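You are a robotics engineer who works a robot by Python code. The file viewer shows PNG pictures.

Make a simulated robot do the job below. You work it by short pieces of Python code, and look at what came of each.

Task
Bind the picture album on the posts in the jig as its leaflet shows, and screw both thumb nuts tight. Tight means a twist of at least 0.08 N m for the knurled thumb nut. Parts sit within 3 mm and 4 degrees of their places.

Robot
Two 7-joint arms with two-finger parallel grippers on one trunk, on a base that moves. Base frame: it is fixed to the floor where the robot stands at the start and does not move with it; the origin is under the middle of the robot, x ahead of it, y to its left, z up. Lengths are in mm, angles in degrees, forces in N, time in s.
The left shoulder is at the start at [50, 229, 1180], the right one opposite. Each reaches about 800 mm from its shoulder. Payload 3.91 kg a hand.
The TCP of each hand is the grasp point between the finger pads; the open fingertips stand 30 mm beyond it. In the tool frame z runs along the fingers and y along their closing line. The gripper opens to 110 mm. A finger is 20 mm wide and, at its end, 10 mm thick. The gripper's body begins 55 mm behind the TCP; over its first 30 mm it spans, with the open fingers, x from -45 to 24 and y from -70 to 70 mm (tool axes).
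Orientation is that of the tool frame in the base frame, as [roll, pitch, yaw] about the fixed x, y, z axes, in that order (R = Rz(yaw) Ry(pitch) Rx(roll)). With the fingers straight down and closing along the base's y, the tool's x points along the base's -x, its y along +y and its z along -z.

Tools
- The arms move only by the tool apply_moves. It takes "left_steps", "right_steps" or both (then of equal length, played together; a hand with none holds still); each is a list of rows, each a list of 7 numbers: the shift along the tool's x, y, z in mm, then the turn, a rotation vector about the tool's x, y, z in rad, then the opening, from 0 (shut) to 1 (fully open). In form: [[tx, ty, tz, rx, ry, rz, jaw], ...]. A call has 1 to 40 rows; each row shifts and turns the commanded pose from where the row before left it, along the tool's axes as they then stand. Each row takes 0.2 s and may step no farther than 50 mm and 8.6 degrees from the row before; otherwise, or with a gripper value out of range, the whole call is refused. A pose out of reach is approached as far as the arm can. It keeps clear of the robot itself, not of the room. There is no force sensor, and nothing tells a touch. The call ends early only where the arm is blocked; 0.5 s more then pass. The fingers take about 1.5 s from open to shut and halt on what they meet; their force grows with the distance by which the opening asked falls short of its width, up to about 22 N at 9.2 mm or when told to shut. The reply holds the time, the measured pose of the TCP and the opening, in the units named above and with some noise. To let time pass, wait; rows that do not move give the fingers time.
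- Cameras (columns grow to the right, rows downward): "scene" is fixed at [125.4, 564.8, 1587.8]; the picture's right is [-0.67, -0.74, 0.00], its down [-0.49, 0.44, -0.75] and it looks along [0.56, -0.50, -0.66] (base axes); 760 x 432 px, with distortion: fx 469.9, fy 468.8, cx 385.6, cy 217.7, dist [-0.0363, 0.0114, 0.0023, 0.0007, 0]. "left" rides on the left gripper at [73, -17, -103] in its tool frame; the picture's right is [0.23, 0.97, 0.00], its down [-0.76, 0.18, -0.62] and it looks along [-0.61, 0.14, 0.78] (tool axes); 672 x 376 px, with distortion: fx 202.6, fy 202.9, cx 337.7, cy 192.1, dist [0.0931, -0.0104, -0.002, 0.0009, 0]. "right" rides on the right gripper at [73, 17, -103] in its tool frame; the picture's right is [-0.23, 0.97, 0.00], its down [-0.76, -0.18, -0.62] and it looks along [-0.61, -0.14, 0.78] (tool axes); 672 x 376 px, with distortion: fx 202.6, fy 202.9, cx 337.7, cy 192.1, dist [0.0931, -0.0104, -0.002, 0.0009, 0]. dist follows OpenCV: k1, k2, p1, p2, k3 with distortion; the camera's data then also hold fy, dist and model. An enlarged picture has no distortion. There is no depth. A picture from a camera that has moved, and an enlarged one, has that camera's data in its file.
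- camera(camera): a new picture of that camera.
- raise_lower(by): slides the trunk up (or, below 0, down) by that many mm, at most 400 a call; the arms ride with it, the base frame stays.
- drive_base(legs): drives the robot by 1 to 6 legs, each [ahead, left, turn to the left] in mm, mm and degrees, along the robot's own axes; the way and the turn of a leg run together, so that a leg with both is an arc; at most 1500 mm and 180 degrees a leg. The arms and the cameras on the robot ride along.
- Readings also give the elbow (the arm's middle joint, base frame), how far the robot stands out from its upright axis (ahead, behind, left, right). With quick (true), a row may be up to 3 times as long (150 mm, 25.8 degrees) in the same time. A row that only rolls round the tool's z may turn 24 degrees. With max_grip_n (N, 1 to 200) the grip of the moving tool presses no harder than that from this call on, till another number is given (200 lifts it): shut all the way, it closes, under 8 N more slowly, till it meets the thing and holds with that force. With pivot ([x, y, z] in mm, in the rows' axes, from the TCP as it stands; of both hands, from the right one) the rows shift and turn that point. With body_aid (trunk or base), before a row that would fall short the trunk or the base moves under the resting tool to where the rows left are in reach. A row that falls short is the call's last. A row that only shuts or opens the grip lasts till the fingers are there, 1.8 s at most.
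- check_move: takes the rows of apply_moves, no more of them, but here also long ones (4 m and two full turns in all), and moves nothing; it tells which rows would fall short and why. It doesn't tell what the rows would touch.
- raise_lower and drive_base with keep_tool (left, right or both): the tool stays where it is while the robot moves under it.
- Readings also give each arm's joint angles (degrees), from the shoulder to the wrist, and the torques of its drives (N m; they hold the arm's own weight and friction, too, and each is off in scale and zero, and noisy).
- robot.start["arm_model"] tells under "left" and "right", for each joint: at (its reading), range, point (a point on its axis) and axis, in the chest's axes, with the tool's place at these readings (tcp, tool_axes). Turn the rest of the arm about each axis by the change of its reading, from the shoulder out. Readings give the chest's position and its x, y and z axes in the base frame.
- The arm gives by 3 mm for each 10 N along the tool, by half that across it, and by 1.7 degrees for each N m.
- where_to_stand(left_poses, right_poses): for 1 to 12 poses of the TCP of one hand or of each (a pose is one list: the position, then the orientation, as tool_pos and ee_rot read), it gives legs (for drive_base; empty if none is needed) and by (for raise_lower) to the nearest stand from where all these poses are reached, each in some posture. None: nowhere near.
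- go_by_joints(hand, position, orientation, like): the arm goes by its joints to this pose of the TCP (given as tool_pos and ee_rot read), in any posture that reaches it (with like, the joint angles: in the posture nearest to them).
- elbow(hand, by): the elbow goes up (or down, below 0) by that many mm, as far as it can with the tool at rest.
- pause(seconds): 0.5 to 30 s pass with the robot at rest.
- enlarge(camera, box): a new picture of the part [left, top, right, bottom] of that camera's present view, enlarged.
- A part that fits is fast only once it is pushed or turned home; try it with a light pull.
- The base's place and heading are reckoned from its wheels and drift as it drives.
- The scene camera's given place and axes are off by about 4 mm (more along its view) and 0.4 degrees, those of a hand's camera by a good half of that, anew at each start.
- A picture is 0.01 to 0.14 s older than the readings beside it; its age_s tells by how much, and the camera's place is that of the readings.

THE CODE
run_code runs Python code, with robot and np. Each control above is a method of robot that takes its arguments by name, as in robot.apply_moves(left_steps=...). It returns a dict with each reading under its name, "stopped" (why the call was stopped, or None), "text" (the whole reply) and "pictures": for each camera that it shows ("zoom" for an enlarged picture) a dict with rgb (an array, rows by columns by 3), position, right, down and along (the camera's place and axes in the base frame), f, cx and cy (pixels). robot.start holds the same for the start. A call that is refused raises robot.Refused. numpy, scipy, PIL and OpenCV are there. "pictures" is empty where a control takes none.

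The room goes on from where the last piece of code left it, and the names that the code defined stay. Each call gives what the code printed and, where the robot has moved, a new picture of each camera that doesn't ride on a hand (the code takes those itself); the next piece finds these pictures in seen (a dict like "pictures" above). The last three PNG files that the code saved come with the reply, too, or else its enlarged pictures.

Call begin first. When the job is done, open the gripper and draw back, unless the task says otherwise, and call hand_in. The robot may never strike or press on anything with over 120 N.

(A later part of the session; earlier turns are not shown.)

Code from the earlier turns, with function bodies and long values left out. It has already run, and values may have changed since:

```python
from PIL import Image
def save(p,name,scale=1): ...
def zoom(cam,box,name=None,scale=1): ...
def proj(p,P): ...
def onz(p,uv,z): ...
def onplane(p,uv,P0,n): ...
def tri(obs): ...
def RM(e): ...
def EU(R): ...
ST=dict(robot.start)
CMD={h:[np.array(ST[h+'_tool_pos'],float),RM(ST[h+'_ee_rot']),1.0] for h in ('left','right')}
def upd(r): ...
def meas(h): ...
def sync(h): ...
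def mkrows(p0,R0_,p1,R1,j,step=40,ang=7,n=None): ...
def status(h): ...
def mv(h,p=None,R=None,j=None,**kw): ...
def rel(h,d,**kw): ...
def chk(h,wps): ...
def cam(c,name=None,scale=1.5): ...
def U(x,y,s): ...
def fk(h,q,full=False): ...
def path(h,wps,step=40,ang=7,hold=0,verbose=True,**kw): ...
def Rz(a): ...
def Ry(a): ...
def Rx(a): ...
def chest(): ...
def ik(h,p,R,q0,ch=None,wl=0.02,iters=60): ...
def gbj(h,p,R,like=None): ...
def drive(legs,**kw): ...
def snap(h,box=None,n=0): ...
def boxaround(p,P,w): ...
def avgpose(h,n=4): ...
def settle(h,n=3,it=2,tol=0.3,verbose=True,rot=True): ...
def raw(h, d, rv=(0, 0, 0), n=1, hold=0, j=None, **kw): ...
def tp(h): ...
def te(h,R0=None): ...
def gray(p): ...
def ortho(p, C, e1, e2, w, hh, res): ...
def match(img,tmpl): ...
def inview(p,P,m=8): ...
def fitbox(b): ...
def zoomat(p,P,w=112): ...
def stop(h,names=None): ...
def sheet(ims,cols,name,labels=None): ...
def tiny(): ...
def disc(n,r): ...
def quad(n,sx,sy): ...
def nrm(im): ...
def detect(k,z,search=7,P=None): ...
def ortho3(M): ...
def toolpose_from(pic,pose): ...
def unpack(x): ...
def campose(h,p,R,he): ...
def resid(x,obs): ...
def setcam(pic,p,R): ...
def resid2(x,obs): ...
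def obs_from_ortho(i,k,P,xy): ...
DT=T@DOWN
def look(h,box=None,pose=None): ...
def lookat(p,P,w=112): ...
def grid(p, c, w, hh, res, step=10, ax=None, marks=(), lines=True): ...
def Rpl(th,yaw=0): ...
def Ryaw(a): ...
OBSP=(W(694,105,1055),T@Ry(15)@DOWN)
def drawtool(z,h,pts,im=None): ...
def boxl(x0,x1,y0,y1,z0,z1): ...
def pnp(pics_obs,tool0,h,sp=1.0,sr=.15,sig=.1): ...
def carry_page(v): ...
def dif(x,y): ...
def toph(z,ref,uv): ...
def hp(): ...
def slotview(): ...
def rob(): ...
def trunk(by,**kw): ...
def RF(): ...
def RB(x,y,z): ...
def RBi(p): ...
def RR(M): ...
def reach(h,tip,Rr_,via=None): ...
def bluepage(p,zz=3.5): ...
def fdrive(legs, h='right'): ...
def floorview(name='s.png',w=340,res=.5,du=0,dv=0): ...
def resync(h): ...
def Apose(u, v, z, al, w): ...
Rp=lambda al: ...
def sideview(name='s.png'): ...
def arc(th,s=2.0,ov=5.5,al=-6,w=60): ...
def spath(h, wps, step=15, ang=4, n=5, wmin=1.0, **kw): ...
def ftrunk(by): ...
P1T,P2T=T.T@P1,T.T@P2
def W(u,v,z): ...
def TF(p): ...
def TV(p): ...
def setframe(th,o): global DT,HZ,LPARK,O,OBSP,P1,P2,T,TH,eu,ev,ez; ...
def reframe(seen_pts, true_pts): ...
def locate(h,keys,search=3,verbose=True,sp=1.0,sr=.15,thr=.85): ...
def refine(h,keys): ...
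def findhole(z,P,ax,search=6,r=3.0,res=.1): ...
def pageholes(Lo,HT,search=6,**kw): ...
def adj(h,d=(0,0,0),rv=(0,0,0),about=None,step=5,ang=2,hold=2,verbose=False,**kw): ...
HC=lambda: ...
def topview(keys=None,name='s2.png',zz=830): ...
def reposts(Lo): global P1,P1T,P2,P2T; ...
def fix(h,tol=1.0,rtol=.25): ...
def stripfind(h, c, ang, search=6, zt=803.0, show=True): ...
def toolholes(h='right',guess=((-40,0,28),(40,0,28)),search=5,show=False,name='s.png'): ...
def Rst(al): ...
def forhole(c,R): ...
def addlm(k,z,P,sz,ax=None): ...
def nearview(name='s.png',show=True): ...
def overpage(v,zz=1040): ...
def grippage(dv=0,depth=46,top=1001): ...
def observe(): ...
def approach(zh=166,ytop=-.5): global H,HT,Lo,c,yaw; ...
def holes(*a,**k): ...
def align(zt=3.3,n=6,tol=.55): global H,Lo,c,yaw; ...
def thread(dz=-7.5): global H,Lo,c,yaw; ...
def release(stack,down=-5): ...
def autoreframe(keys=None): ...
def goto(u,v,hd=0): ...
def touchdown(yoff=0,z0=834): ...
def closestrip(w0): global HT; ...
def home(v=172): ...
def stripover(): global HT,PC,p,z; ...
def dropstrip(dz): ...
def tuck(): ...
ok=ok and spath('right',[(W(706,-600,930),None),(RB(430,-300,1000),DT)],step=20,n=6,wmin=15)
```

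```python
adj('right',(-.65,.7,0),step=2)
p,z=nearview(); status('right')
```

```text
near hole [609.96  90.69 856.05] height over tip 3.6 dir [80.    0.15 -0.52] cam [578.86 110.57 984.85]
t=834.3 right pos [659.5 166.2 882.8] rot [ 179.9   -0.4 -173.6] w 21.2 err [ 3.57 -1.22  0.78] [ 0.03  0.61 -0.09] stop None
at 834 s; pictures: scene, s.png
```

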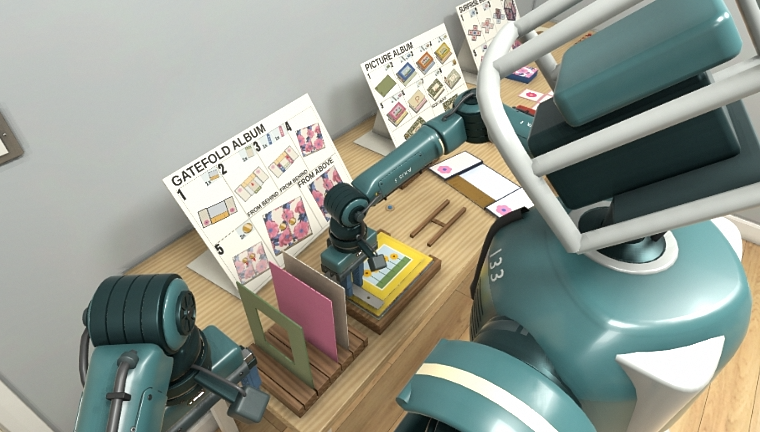

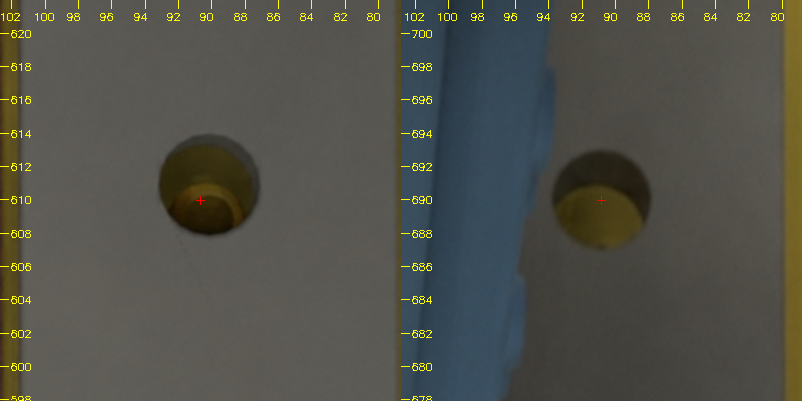

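```python
adj('right',(-1.1,-.1,0),step=2)
p,z=nearview(); status('right')
```

```text
near hole [607.2   91.24 856.65] height over tip 4.2 dir [80.    0.1  -0.52] cam [576.12 111.24 985.44]
t=835.0 right pos [657.4 165.5 883. ] rot [ 179.9   -0.4 -173.6] w 21.2 err [ 2.55 -1.7   0.98] [ 0.03  0.61 -0.09] stop None
at 835 s; pictures: scene, s.png
```

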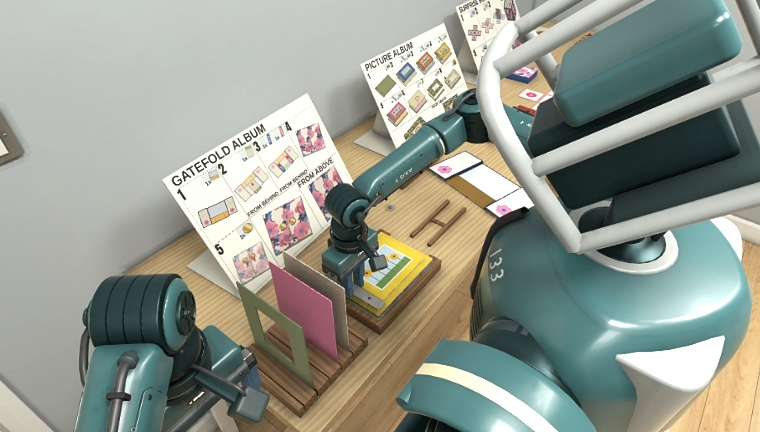

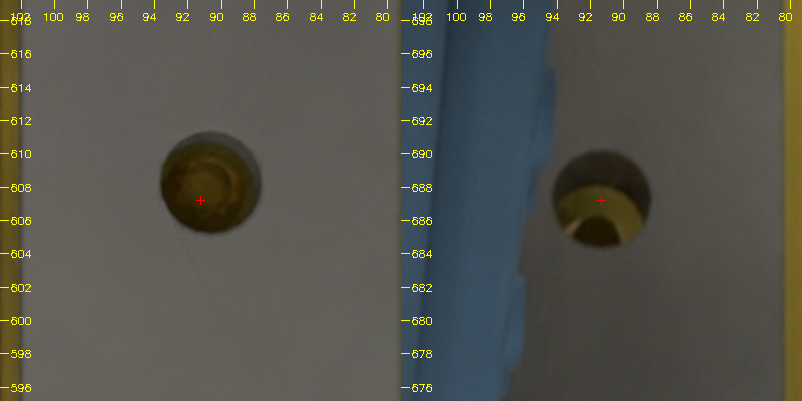

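```python
adj('right',(.45,-.25,-1.2),step=2,hold=0)
adj('right',(0,0,-7),step=1.5)
p,z=nearview(); status('right'); print(ST['right_joint torques'])
```

```text
near hole [607.63  90.71 848.7 ] height over tip -3.8 dir [80.    0.03 -0.58] cam [576.65 110.7  977.52]
t=837.0 right pos [657.1 164.3 875.2] rot [ 179.9   -0.4 -173.6] w 21.2 err [ 1.77 -2.7   1.38] [ 0.03  0.61 -0.09] stop None
[8.46, 1.2, 4.73, 0.9, 0.07, -0.09, -0.01]
at 837 s; pictures: scene, s.png
```

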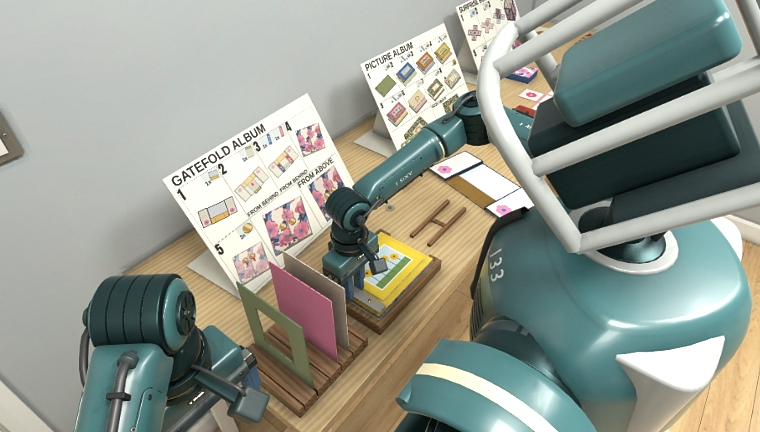

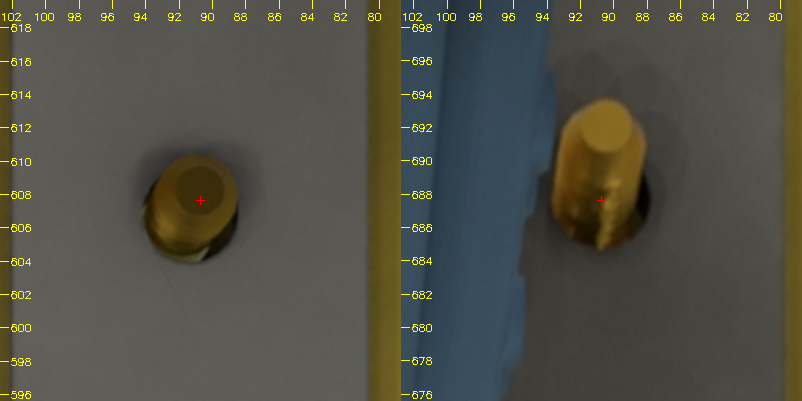

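```python
dropstrip(-5)
mv('left',RB(230,430,1100),DT,verbose=False)
overpage(221)
```

```text
t=838.1 right pos [656.7 166.4 871.4] rot [-179.9   -0.3 -173.4] w 21.2 err [ 1.37 -0.6   2.58] [-0.16  0.49  0.11] stop None
tool [ 647.23  220.81 1040.25]
at 847 s; pictures: scene, z1.png, s.png
```

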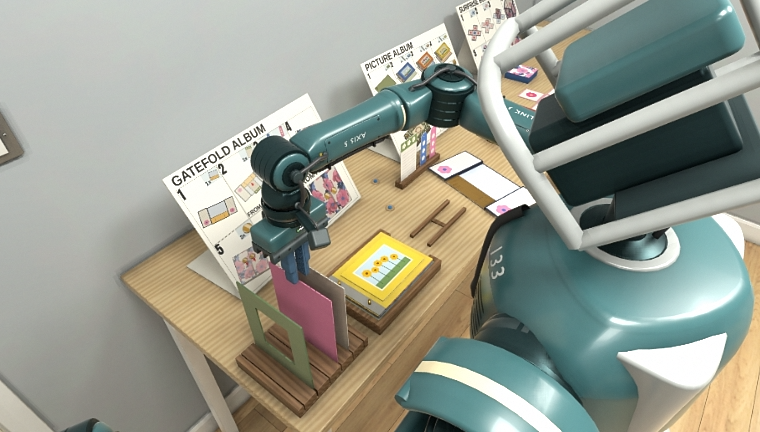

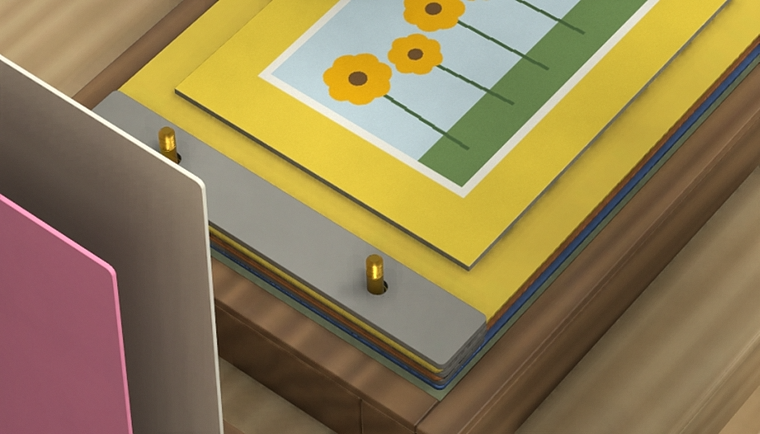

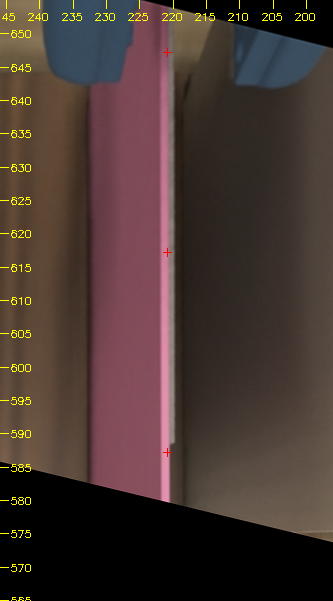

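```python
def carry(v,zlift=1200):
    ok=spath('right',[(W(647,v,zlift),DT)],step=16)
    ok=ok and spath('right',[(W(660,40,zlift),DT)],step=14)
    ok=ok and spath('right',[(W(655,-40,1062),Ryaw(-20))],step=14,ang=3.5)
    ok=ok and spath('right',[(W(655,-90,1062),Ryaw(-179.9))],step=14,ang=4)
    ok=ok and spath('right',[(W(648,-120,1020),Rpl(50)),(W(648,-130,940),Rpl(10))],step=12,ang=3.5)
    return ok
ok=grippage(0) and carry(221)
if ok:
    resync('left'); Lo=observe(); approach()
    if align(tol=.75): thread()
```

```text
t=849.7 right pos [640.6 292.3 985.3] rot [ 178.8    0.1 -173.7] w 3.1 err [-0.8  -1.74  0.3 ] [ 0.21 -0.08 -0.04] stop None
w [3.1]
t=851.1 right pos [ 641.6  292.  1017.7] rot [ 179.     0.1 -174. ] w 3.1 err [ 0.14 -1.54  0.7 ] [ 0.01 -0.1  -0.34] stop None
w [3.1, 3.1, 3.1]
t=854.8 right pos [ 641.4  293.1 1199.8] rot [-180.     0.2 -173.9] w 3.1 err [-0.   -0.94 -0.2 ] [ 0.02 -0.2  -0.24] stop None
w [3.1, 3.1, 3.1]
t=858.9 right pos [ 672.8  112.8 1198.8] rot [ 179.9    0.2 -174. ] w 3.1 err [-1.5  -2.78 -1.2 ] [ 0.12 -0.19 -0.34] stop None
w [3.1, 3.1, 3.1]
t=862.5 right pos [ 675.4   35.1 1063.8] rot [180.    0.2 165.9] w 3.1 err [-2.76 -0.42  1.8 ] [-0.05 -0.19 -0.44] stop None
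w [3.1, 3.1, 3.1, 3.1, 3.1, 3.1, 3.1, 3.1]
t=873.8 right pos [ 682.2  -15.5 1061.1] rot [-180.     0.1    6. ] w 3.1 err [-1.48 -1.32 -0.9 ] [-0.01  0.1  -0.44] stop None
w [3.1, 3.1, 3.1, 3.1, 3.1]
t=880.7 right pos [681.2 -56.3 939. ] rot [-100.3    0.1    6. ] w 3.1 err [ 0.07 -1.59 -1.  ] [-0.31  0.07 -0.34] stop None
loc left ['r_nh', 'r_fh', 'k_n', 'k_f', 'b1', 'b2'] corr [-0.78  0.14  0.06 -0.   -0.02 -0.09] res [0.07 0.01 0.06 0.07 0.04 0.05]
p1 0.98 [607.83  92.11 852.5 ]
p2 0.94 [687.8   92.29 852.32]
holes [0.82, 0.87] centre err [ -0.64 -57.69  55.48] yaw err 0.45
[array([-41.08,   1.2 , 168.57]), array([ 38.92,   1.24, 168.58])]
holes [0.88, 0.86] centre err [ 0.45  0.34 11.86] yaw err 0.33
loc left ['r_nh', 'r_fh', 'k_n', 'k_f', 'b1', 'b2'] corr [-0.64  0.14  0.04 -0.03 -0.   -0.1 ] res [0.1  1.13 0.11 0.08 0.04 0.03]
holes [0.88, 0.85] centre err [-0.14 -0.57  2.98] yaw err -0.29
t=890.1 right pos [676.4   1.9 886.1] rot [-100.2   -0.2    6.9] w 3.1 err [-0.83 -0.7   0.64] [-0.17 -0.22 -0.21] stop None
holes [0.69, 0.73] centre err [-0.29 -0.37 -6.06] yaw err -0.15
t=891.8 right pos [676.8   1.9 876.7] rot [-100.2   -0.2    6.8] w 3.1 err [-0.47 -0.99 -1.26] [-0.17 -0.22 -0.31] stop None
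[6.4, 4.8, 4.63, 0.91, 0.98, 0.4, 0.0]
at 892 s; pictures: scene, s.png
```

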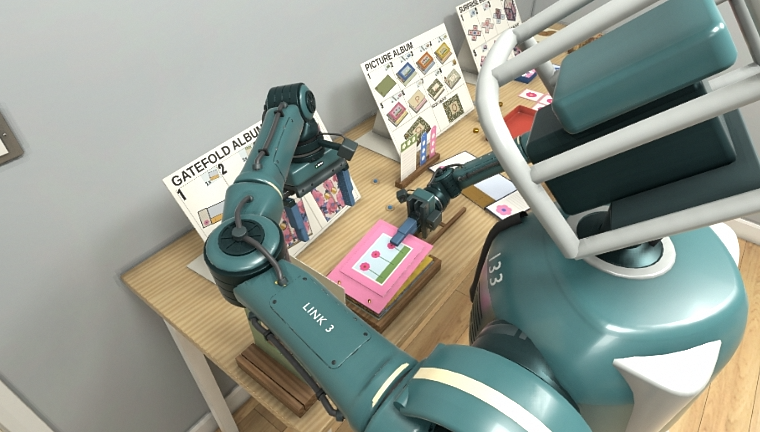

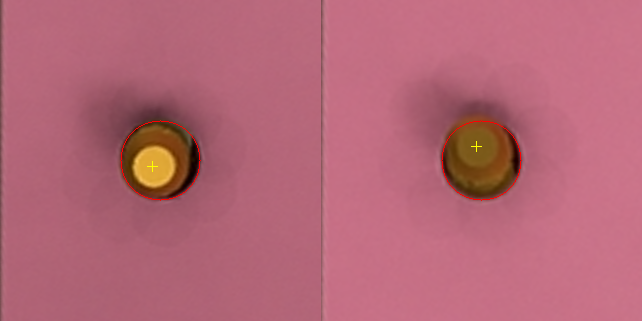

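```python
Lo=release(839.5,down=-1)
```

```text
TCP z 876.1227910730476
wmax 39.84323060517269
t=895.7 right pos [675.6   1.1 876.2] rot [-100.2   -0.2    6.8] w 20.3 err [-1.79 -1.99 -0.76] [-0.17 -0.22 -0.31] stop None
t=899.8 right pos [683.2 -59.  876.9] rot [-100.3   -0.2    6.8] w 40.3 err [-1.04 -0.47 -0.06] [-0.27 -0.23 -0.31] stop None
loc left ['r_nh', 'r_fh', 'r_ff', 'k_n', 'k_f', 'b1', 'b2'] corr [-0.67  0.05  0.14 -0.01  0.   -0.1 ] res [0.05 0.03 0.12 0.08 0.06 0.08 0.02]
at 901 s; pictures: scene, z1.png, s2.png
```

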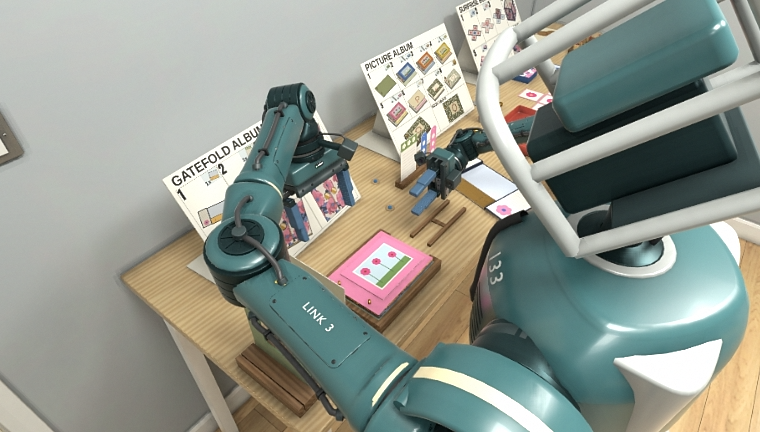

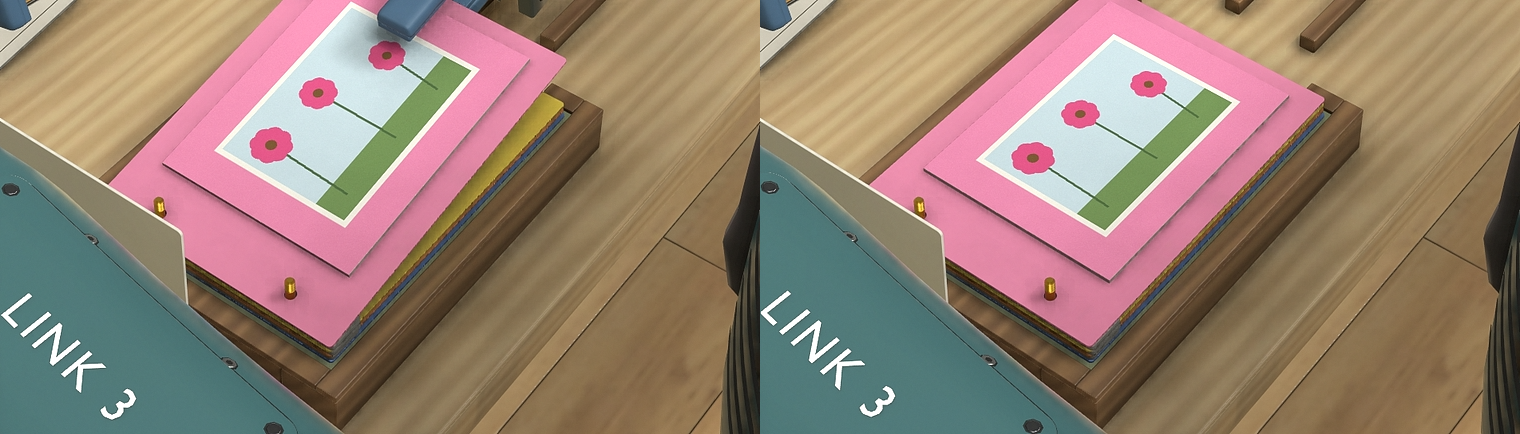

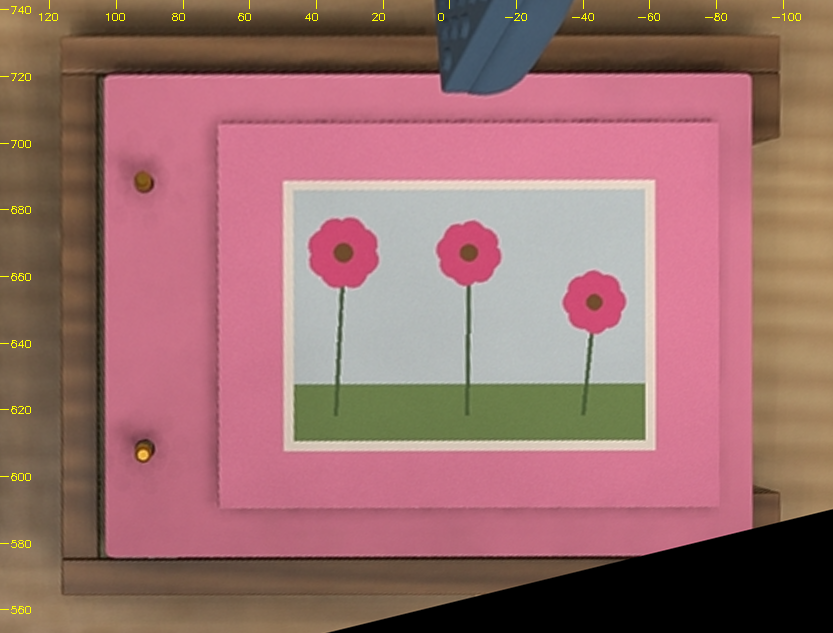

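```python
tuck()
goto(225,-620); resync('right')
mv('right',W(740,-870,1090),DT); print(ST['right_joint angles'])
p=look('right'); save(p,'r.png',1.5)
Image.fromarray(grid(lookat(p,W(900,-870,803),330),(900,-860,803),400,340,.45,20,lines=False)).save('s.png'); print(TF(p['position']))
```

```text
None (array([ 235.96, -641.85]), np.float64(0.16372117949897813)) 1176.9
t=919.6 right pos [ 756.1 -796.8 1078.9] rot [-179.9    0.2 -175.4] w 109.9 err [-1.96 -1.15 -1.1 ] [-0.08 -0.21 -0.69] stop None
t=920.6 right pos [ 854.5 -778.7 1086.8] rot [-180.    -0.4 -173.6] w 109.9 err [ 0.26  1.33 -3.2 ] [-0.04  0.4   0.06] stop None
[103.8, 43.5, -91.9, 89.1, -79.8, 98.0, -133.7]
[ 668.77 -849.52 1189.11]
at 921 s; pictures: scene, r.png, s.png
```

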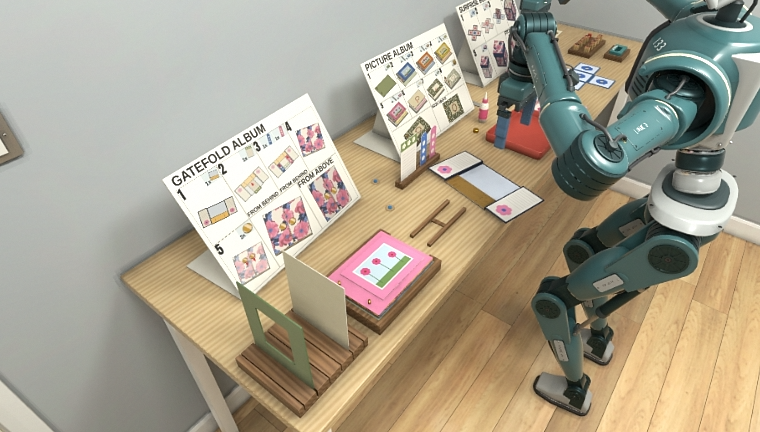

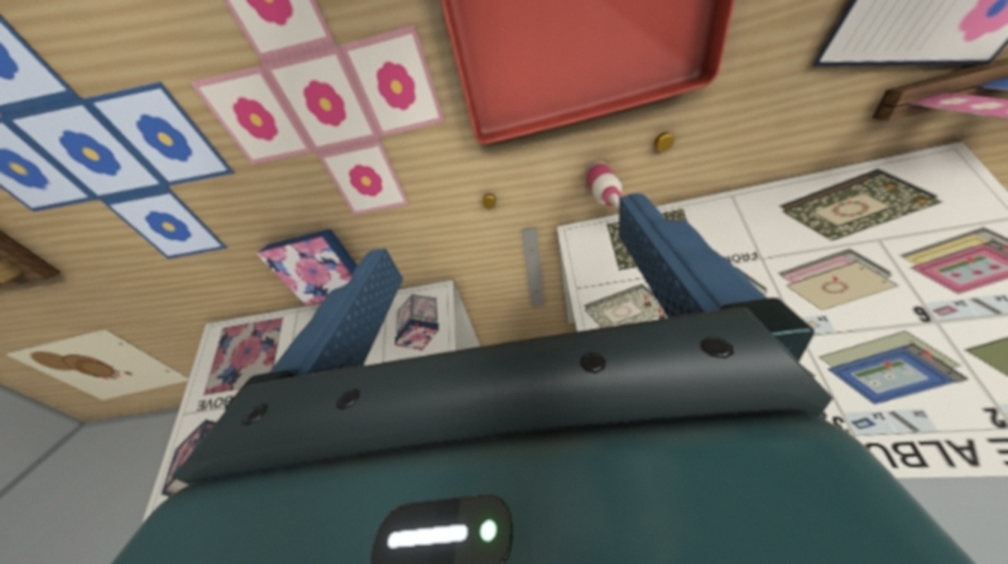

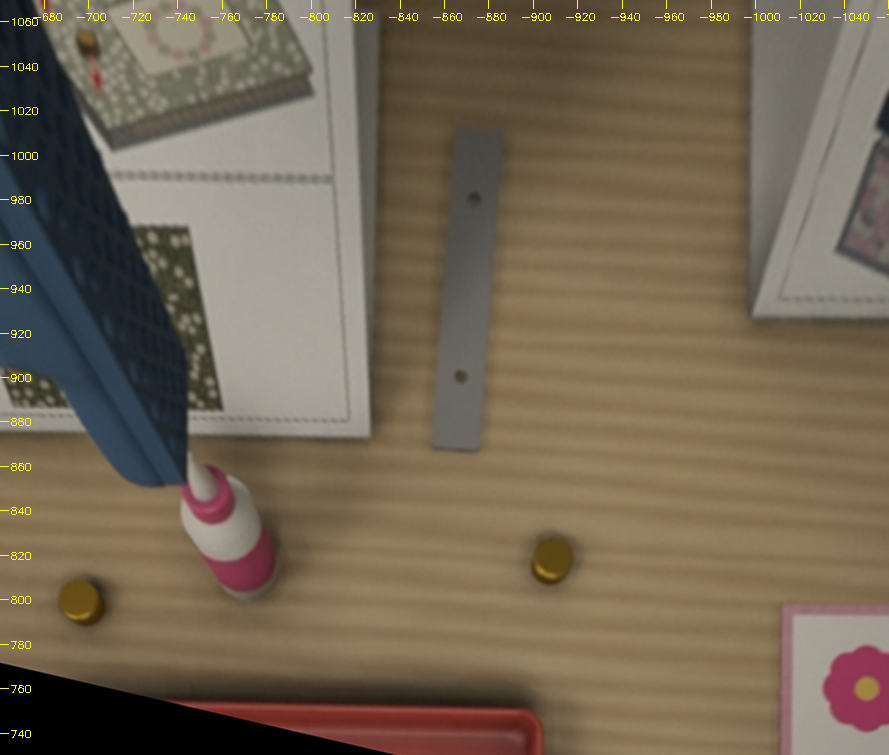

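```python
mv('right',W(680,-950,1100),DT,verbose=False)
goto(268,-670,25); resync('right')
path('right',[(W(820,-900,1060),Ryaw(-4),94/110),(W(890,-905,1000),Ryaw(-4))],step=25,hold=1); fix('right')
cc,a,p=stripfind('right',(940,-870),-4.3,search=14,show=False)
z=lookat(p,W(940,-880,803),300); Image.fromarray(grid(z,(930,-900,803),240,200,.35,20,lines=False)).save('s.png'); print(TF(p['position']),TF(ST['right_elbow']))
print(chk('right',[(W(cc[0],cc[1]-31,900),Ryaw(a)),(W(cc[0],cc[1]-31,828),Ryaw(a))]))
```

```text
None (array([ 270.9 , -673.29]), np.float64(24.863721179498977)) 1176.0
t=924.0 right pos [ 901.8 -669.7 1098.6] rot [-180.    -0.1 -149. ] w 109.9 err [-0.98  0.85 -1.4 ] [-0.05  0.09  0.04] stop None
t=926.6 right pos [1005.2 -796.9  999.8] rot [ 179.8    0.2 -177.6] w 93.7 err [-1.99  1.36 -0.2 ] [ 0.21 -0.19  0.06] stop None
strip [0.96, 0.95] [ 941.14 -870.72  803.  ] ang -4.38 spacing 80.19 tool [ 890.32 -904.52 1000.26]
[ 819.63 -879.93 1102.53] [  641.73 -1070.55  1189.2 ]
every row is in reach
at 927 s; pictures: scene, s.png
```

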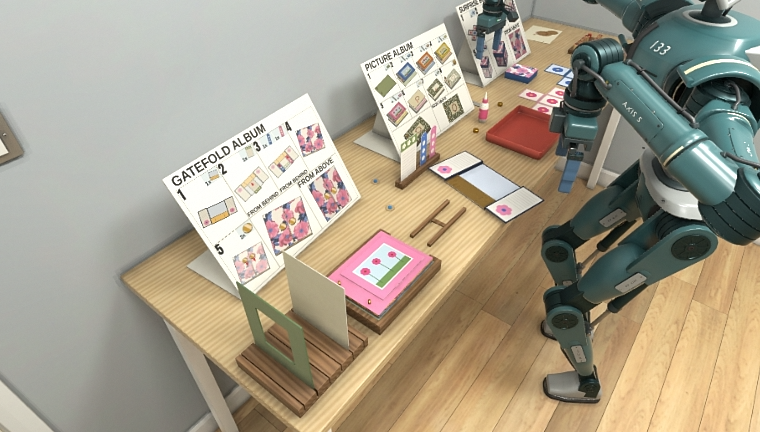

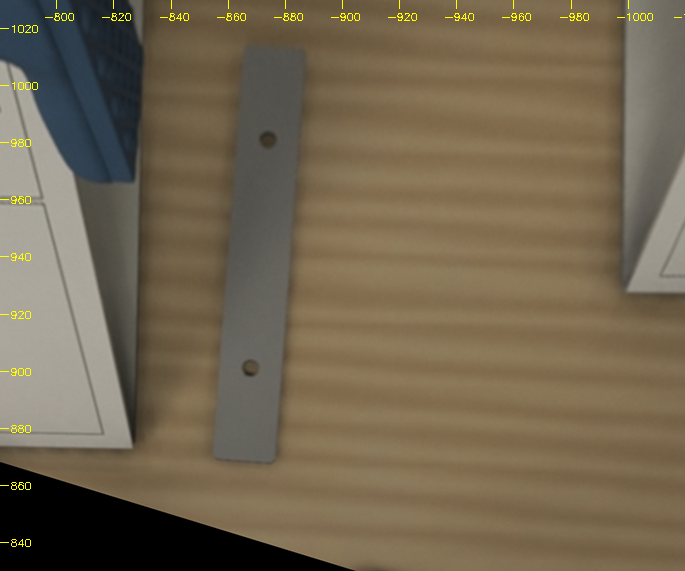

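```python
yv=np.array([-np.sin(np.radians(a)),np.cos(np.radians(a))]); t=cc[:2]-34*yv
mv('right',W(t[0],t[1],985),Ryaw(a),100/110,step=15,hold=2); fix('right')
mv('right',W(t[0],t[1],900),step=12,hold=1); fix('right')
mv('right',W(t[0],t[1],852),step=10,hold=1)
cc,a,p=stripfind('right',cc[:2],a,show=False)
d=cc[:2]-34*yv-TF(p['tool'][0])[:2]; print(d); adj('right',(d[0],d[1],-6))
H=touchdown(34)
save(zoom('scene',[440,40,560,150]),'z1.png',1.3)
```

```text
t=928.3 right pos [1055.7 -795.9  984.5] rot [-179.9   -0.4 -178. ] w 99.8 err [ 0.3  -3.37 -0.5 ] [-0.11  0.4   0.04] stop None
t=931.1 right pos [1056.8 -791.2  900.1] rot [-179.7    0.4 -178. ] w 99.8 err [1.4  1.33 0.1 ] [-0.29 -0.41  0.04] stop None
t=933.0 right pos [1055.7 -790.8  851.5] rot [ 179.8    0.  -177.9] w 99.8 err [ 0.3   1.73 -0.5 ] [0.2  0.01 0.14] stop None
strip [0.94, 0.94] [ 941.84 -871.17  803.  ] ang -4.32 spacing 80.08 tool [ 939.25 -902.76  851.55]
[-0.01 -2.31]
834.1 [ 939.19 -906.07  836.  ] [ 0.23 36.3  31.62] [0.96, 0.94]
831.1 [ 938.68 -907.12  831.1 ] [-0.42 35.44 28.09] [0.93, 0.92]
830.0 [ 936.92 -906.62  831.4 ] [-0.5  35.55 27.  ] [0.96, 0.94]
at 936 s; pictures: scene, t.png, z1.png
```

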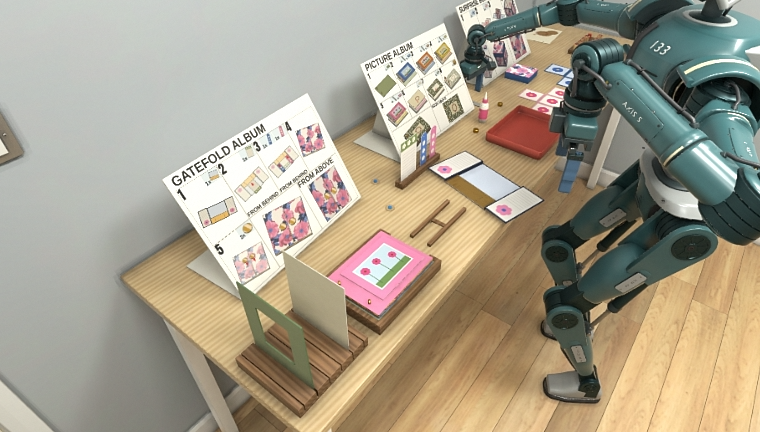

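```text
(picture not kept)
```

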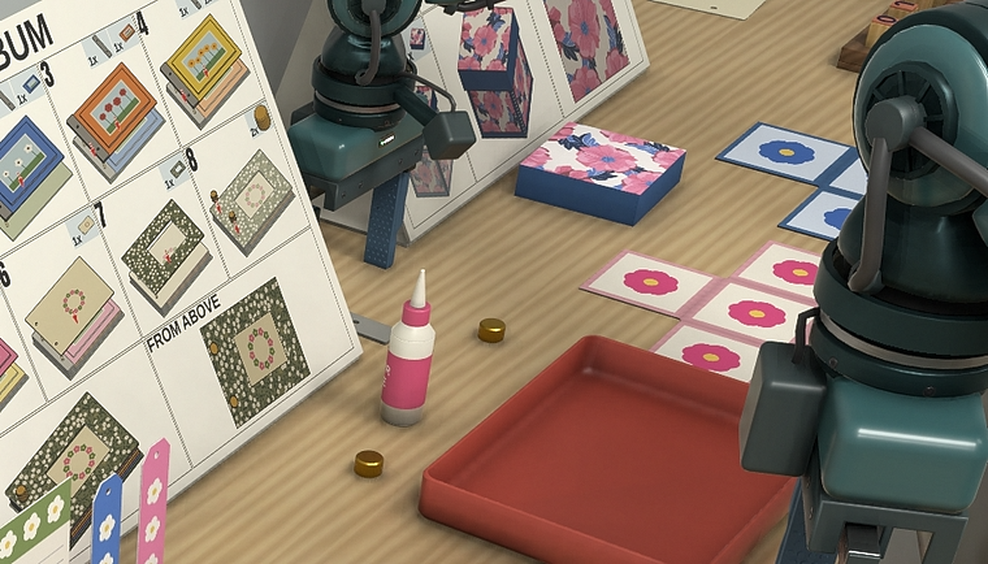

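```python
import inspect
ok=closestrip(100)
print(ok)
status()
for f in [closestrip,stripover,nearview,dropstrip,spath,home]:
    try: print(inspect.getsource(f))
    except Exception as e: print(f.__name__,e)
```

```text
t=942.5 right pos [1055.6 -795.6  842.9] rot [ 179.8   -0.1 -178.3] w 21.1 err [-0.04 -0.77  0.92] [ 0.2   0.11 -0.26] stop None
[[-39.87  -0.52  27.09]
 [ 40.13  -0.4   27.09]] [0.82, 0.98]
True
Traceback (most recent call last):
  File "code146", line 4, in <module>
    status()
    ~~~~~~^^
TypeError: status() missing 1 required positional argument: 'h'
at 943 s; pictures: scene, s.png
```

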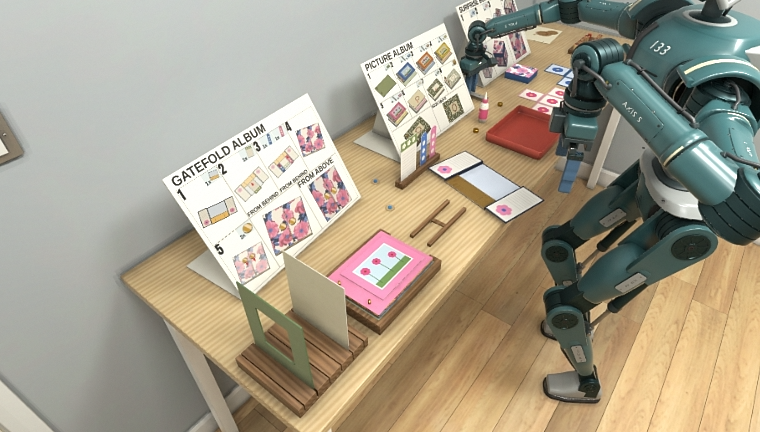

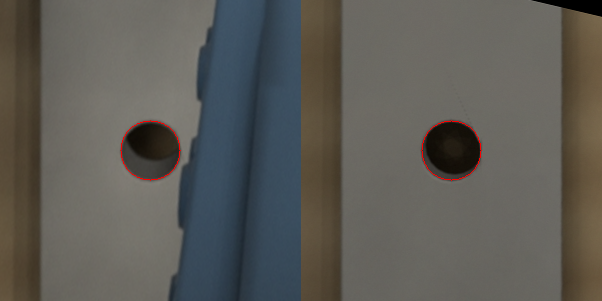

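```python
print(tp('right') if True else 0)
```

```text
[ 938.41 -907.69  842.9 ]
at 943 s; pictures: none, as the robot has not moved
```

```python
ok=spath('right',[(W(937,-909,900),None),(W(925,-910,990),None)],step=15,n=6,wmin=15)
if ok: ok=spath('right',[(W(800,-900,1010),None),(RB(420,-300,1000),None)],step=20,n=6,wmin=15)
print(ok,rob())
```

```text
w [21.1, 21.1]
t=945.7 right pos [1040.7 -799.   990.7] rot [ 179.9    0.  -178.4] w 21.1 err [-1.83  0.37  0.7 ] [ 0.1   0.   -0.36] stop None
w [21.1, 21.1, 21.1]
t=949.8 right pos [ 883.7 -675.  1000.5] rot [ 179.9    0.  -178.3] w 21.1 err [ 1.81 -0.51  0.5 ] [ 0.1   0.   -0.26] stop None
True (array([ 270.9 , -673.29]), np.float64(24.863721179498977))
at 950 s; pictures: scene
```

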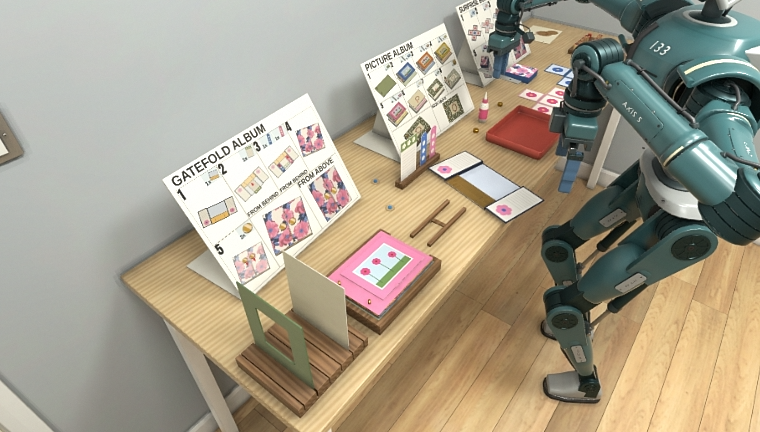

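```python
home(140); print(P1T,P2T,ST['right_gripper_width'])
stripover()
```

```text
None (array([ 272.76, -671.99]), np.float64(0.3637211794989783)) 1174.7
t=951.5 right pos [ 822.2 -882.5 1001.4] rot [179.9  -0.1 157.6] w 21.1 err [ 1.05 -0.79  1.4 ] [ 0.13  0.05 -0.21] stop None
None (array([206.91, 150.3 ]), np.float64(0.06372117949897849)) 1175.1
t=959.1 right pos [666.2 -79.6 999.5] rot [179.8  -0.1 156.9] w 21.1 err [ 1.44 -2.73 -0.5 ] [ 0.22  0.01 -0.33] stop None
coarse 0.91 -1.5 [ 9.77 -8.76  0.  ]
reframe 0.09 shift at pts [-1.41 -0.05] res [0.49 0.3  0.18 0.62 0.32 0.6  0.64]
(array([195.22, 148.16]), np.float64(1.4713002745601829))
loc left ['r_nh', 'r_fh', 'r_ff', 'k_n', 'k_f', 'b1', 'b2'] corr [ 0.04 -0.16 -0.94 -0.01 -0.02 -0.  ] res [0.02 0.03 0.13 0.06 0.09 0.07 0.01]
p1 0.96 [607.85  92.06 852.5 ]
p2 0.85 [687.85  92.25 852.32]
[607.85  92.06 852.5 ] [687.85  92.25 852.32] 21.1
w [21.1, 21.1, 21.1]
t=969.9 right pos [666.6 159.1 899.6] rot [-179.8   -0.1 -174.9] w 21.1 err [-0.96  0.24  0.1 ] [-0.21  0.08  0.17] stop None
[[-39.85  -0.48  26.94]
 [ 40.15  -0.43  26.94]] [0.91, 0.98]
near hole [609.34  93.63 860.47] height over tip 8.0 dir [80.    0.16 -0.14] cam [576.92 113.71 989.36]
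t=971.9 right pos [669.  160.7 887. ] rot [-179.9   -0.1 -174.9] w 21.1 err [0.61 1.69 0.58] [-0.11  0.09  0.18] stop None
at 972 s; pictures: scene, t.png, s.png
```

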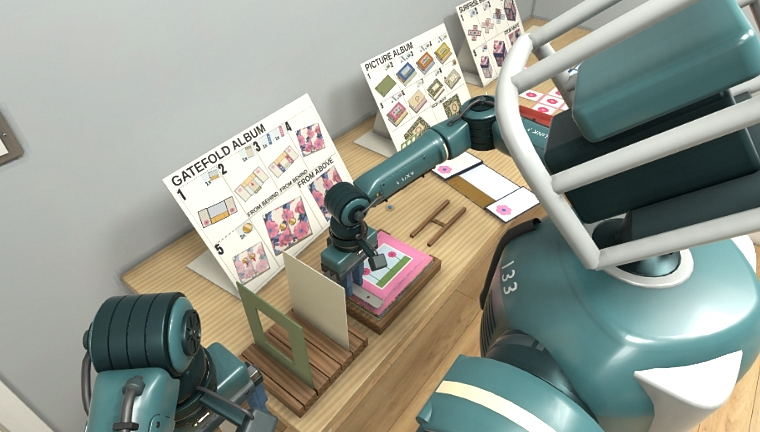

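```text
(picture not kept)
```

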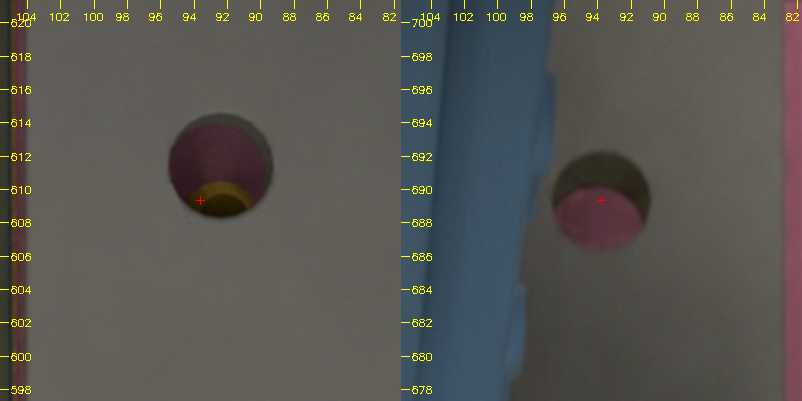

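```python
adj('right',(-0.9,-1.1,-4),step=2); p,z=nearview()
```

```text
near hole [607.83  91.84 855.44] height over tip 2.9 dir [80.    0.18 -0.16] cam [575.43 112.09 984.3 ]
at 973 s; pictures: scene, s.png
```

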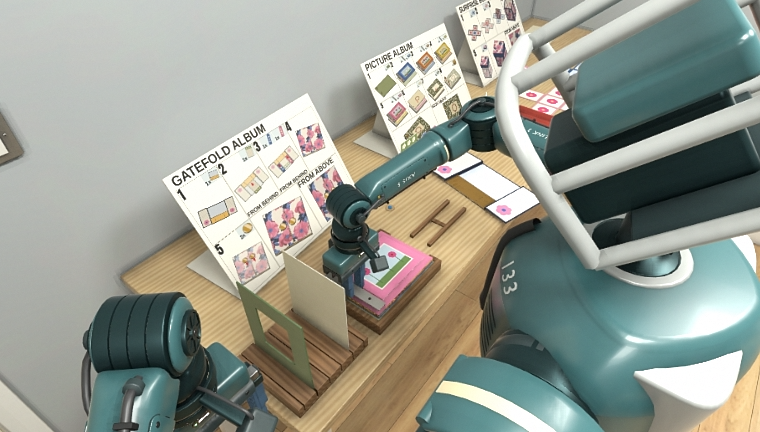

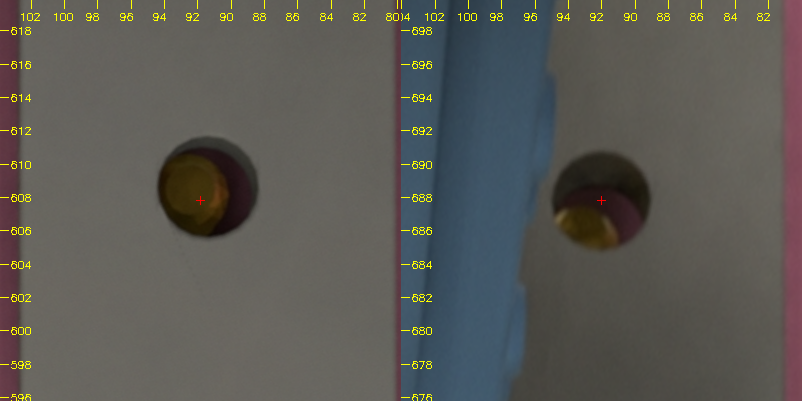

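```python
adj('right',(0.5,0.45,0),step=2); adj('right',(0,0,-7.5),step=1.5); p,z=nearview(); status('right')
```

```text
near hole [608.18  91.19 847.65] height over tip -4.8 dir [80.   -0.36  0.14] cam [575.44 111.36 976.44]
t=975.3 right pos [667.8 157.8 873.8] rot [ 180.     0.1 -175.4] w 21.1 err [-0.25 -0.52 -1.12] [ 0.01 -0.1  -0.32] stop None
at 975 s; pictures: scene, s.png
```

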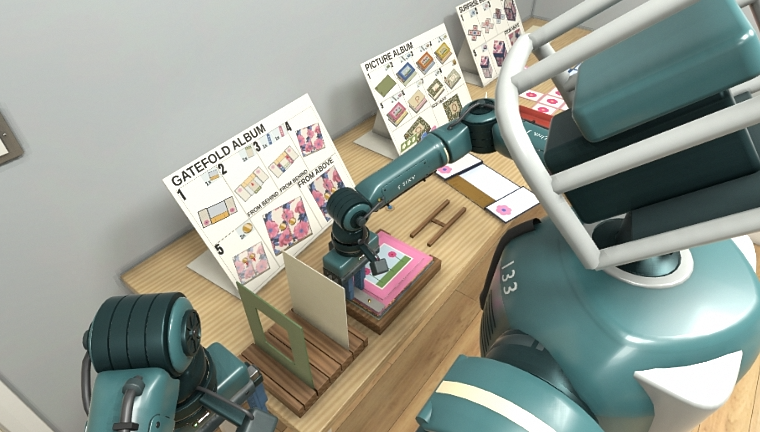

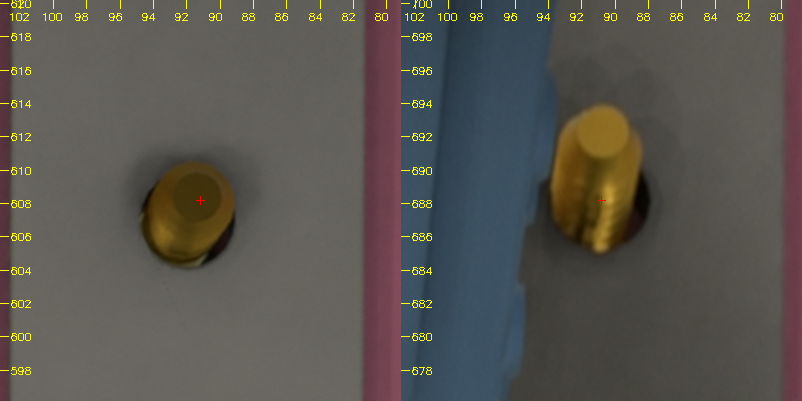

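```python
dropstrip(-3)
```

```text
t=976.3 right pos [668.2 158.6 872.5] rot [ 180.     0.1 -175.4] w 21.1 err [0.15 0.28 0.58] [ 0.01 -0.1  -0.32] stop None
at 981 s; pictures: scene, z1.png
```

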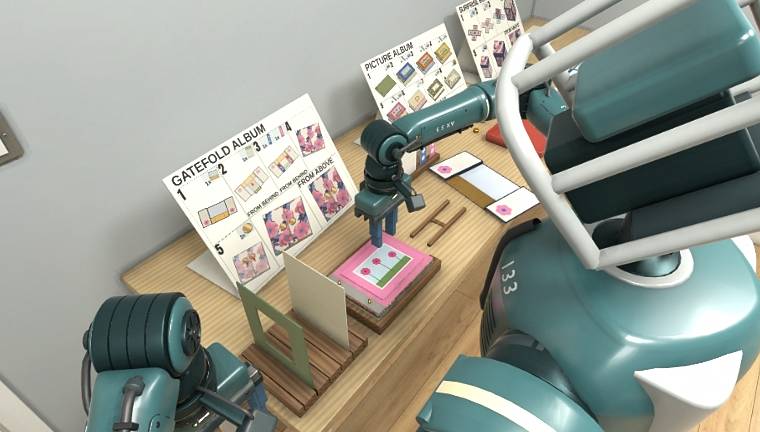

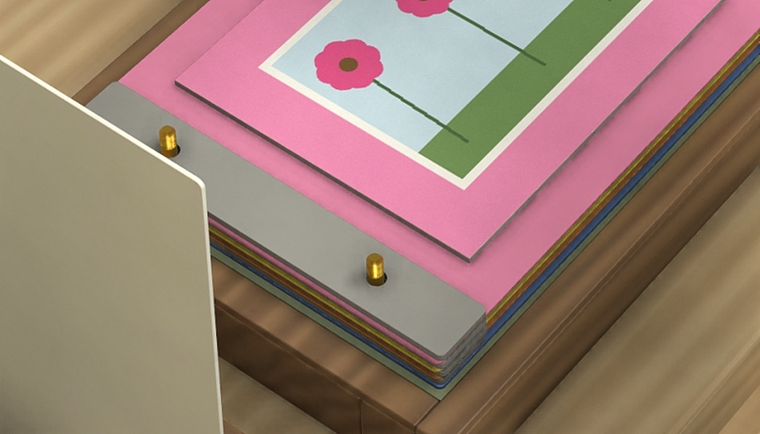

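```python
mv('right',W(600,-150,1060),DT,step=20,verbose=False)
save(zoom('scene',[350,15,480,165]),'z1.png',1)
resync('left'); Lo=observe(); 
print(OBSP, TF(OBSP[0]))
for i,P in enumerate([P1T,P2T]):
    pass
zs=[lookat(Lo,W(*P),60) for P in (P1T,P2T)]
sheet([z_['rgb'] for z_ in zs],2,'s.png')
```

```text
loc left ['r_nh', 'r_fh', 'r_ff', 'k_n', 'k_f', 'b1', 'b2'] corr [-1.47 -0.97 -0.18 -0.05 -0.01  0.03] res [0.04 0.02 0.14 0.06 0.08 0.09 0.03]
p1 0.99 [607.98  91.76 852.5 ]
p2 0.85 [687.96  91.82 852.32]
(array([ 712.34,  175.16, 1055.  ]), array([[-0.96, -0.09, -0.26],
       [-0.08,  1.  , -0.02],
       [ 0.26,  0.  , -0.97]])) [ 694.  105. 1055.]
at 987 s; pictures: scene, z1.png, s.png
```

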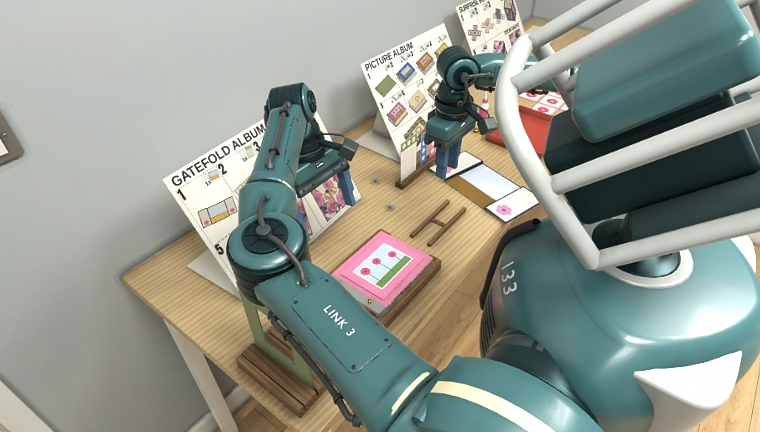

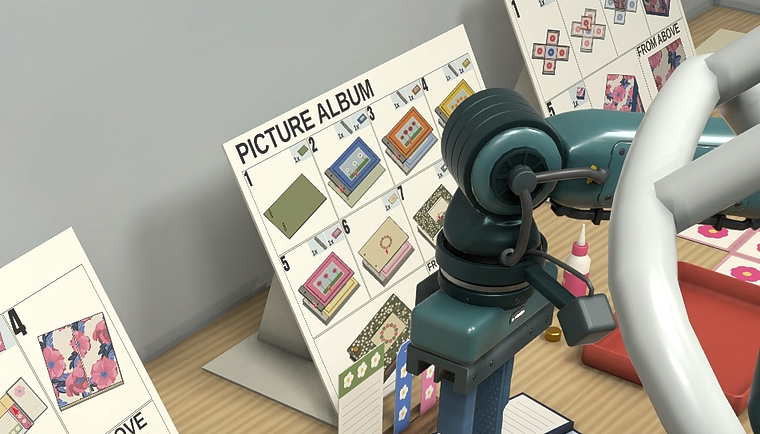

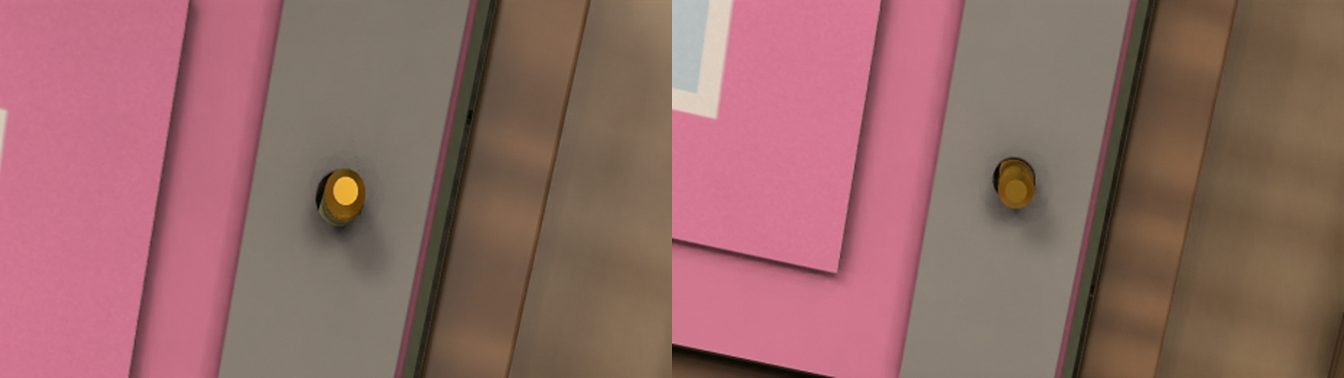

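```python
path('left',[(W(560,300,1100),DT),(RB(230,430,1100),DT)],verbose=False)
resync('right'); overpage(190.5)
```

```text
tool [ 646.99  190.73 1040.61]
at 995 s; pictures: scene, s.png
```

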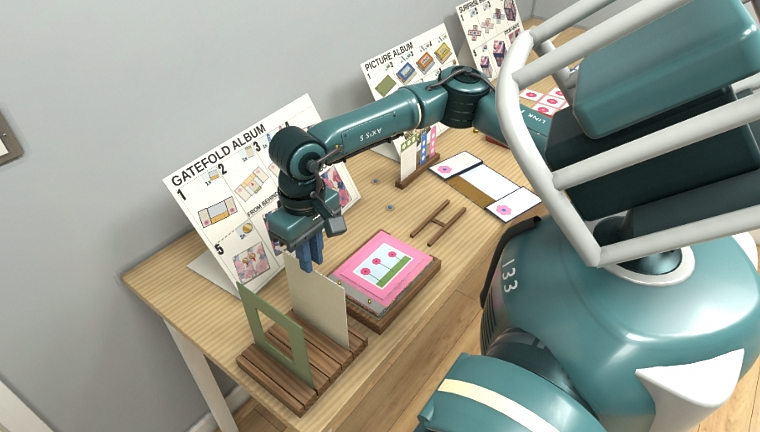

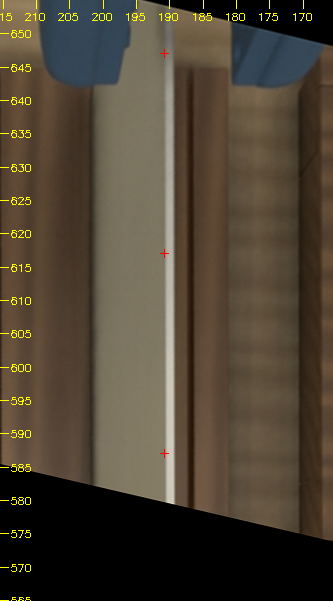

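```python
p0=TF(CMD['right'][0]); mv('right',W(p0[0],p0[1]-.4,1001-46+30),step=10,verbose=False)
mv('right',None,None,0.0,hold=2,max_grip_n=200)
ok=spath('right',[(W(p0[0],p0[1]-.8,1001-46+30+32),None)],step=7,wmin=-1)
save(zoom('scene',[250,220,380,360]),'z1.png',1)
```

```text
t=998.0 right pos [658.  258.9 983.9] rot [ 179.5   -0.1 -174.8] w 0.5 err [-0.21  3.   -1.1 ] [-0.51  0.06  0.27] stop None
w [0.5]
t=999.5 right pos [ 658.3  260.2 1017.5] rot [ 178.8    0.1 -174.9] w 0.5 err [0.06 4.69 0.5 ] [ 0.21 -0.08  0.17] stop None
at 999 s; pictures: scene, z1.png
```

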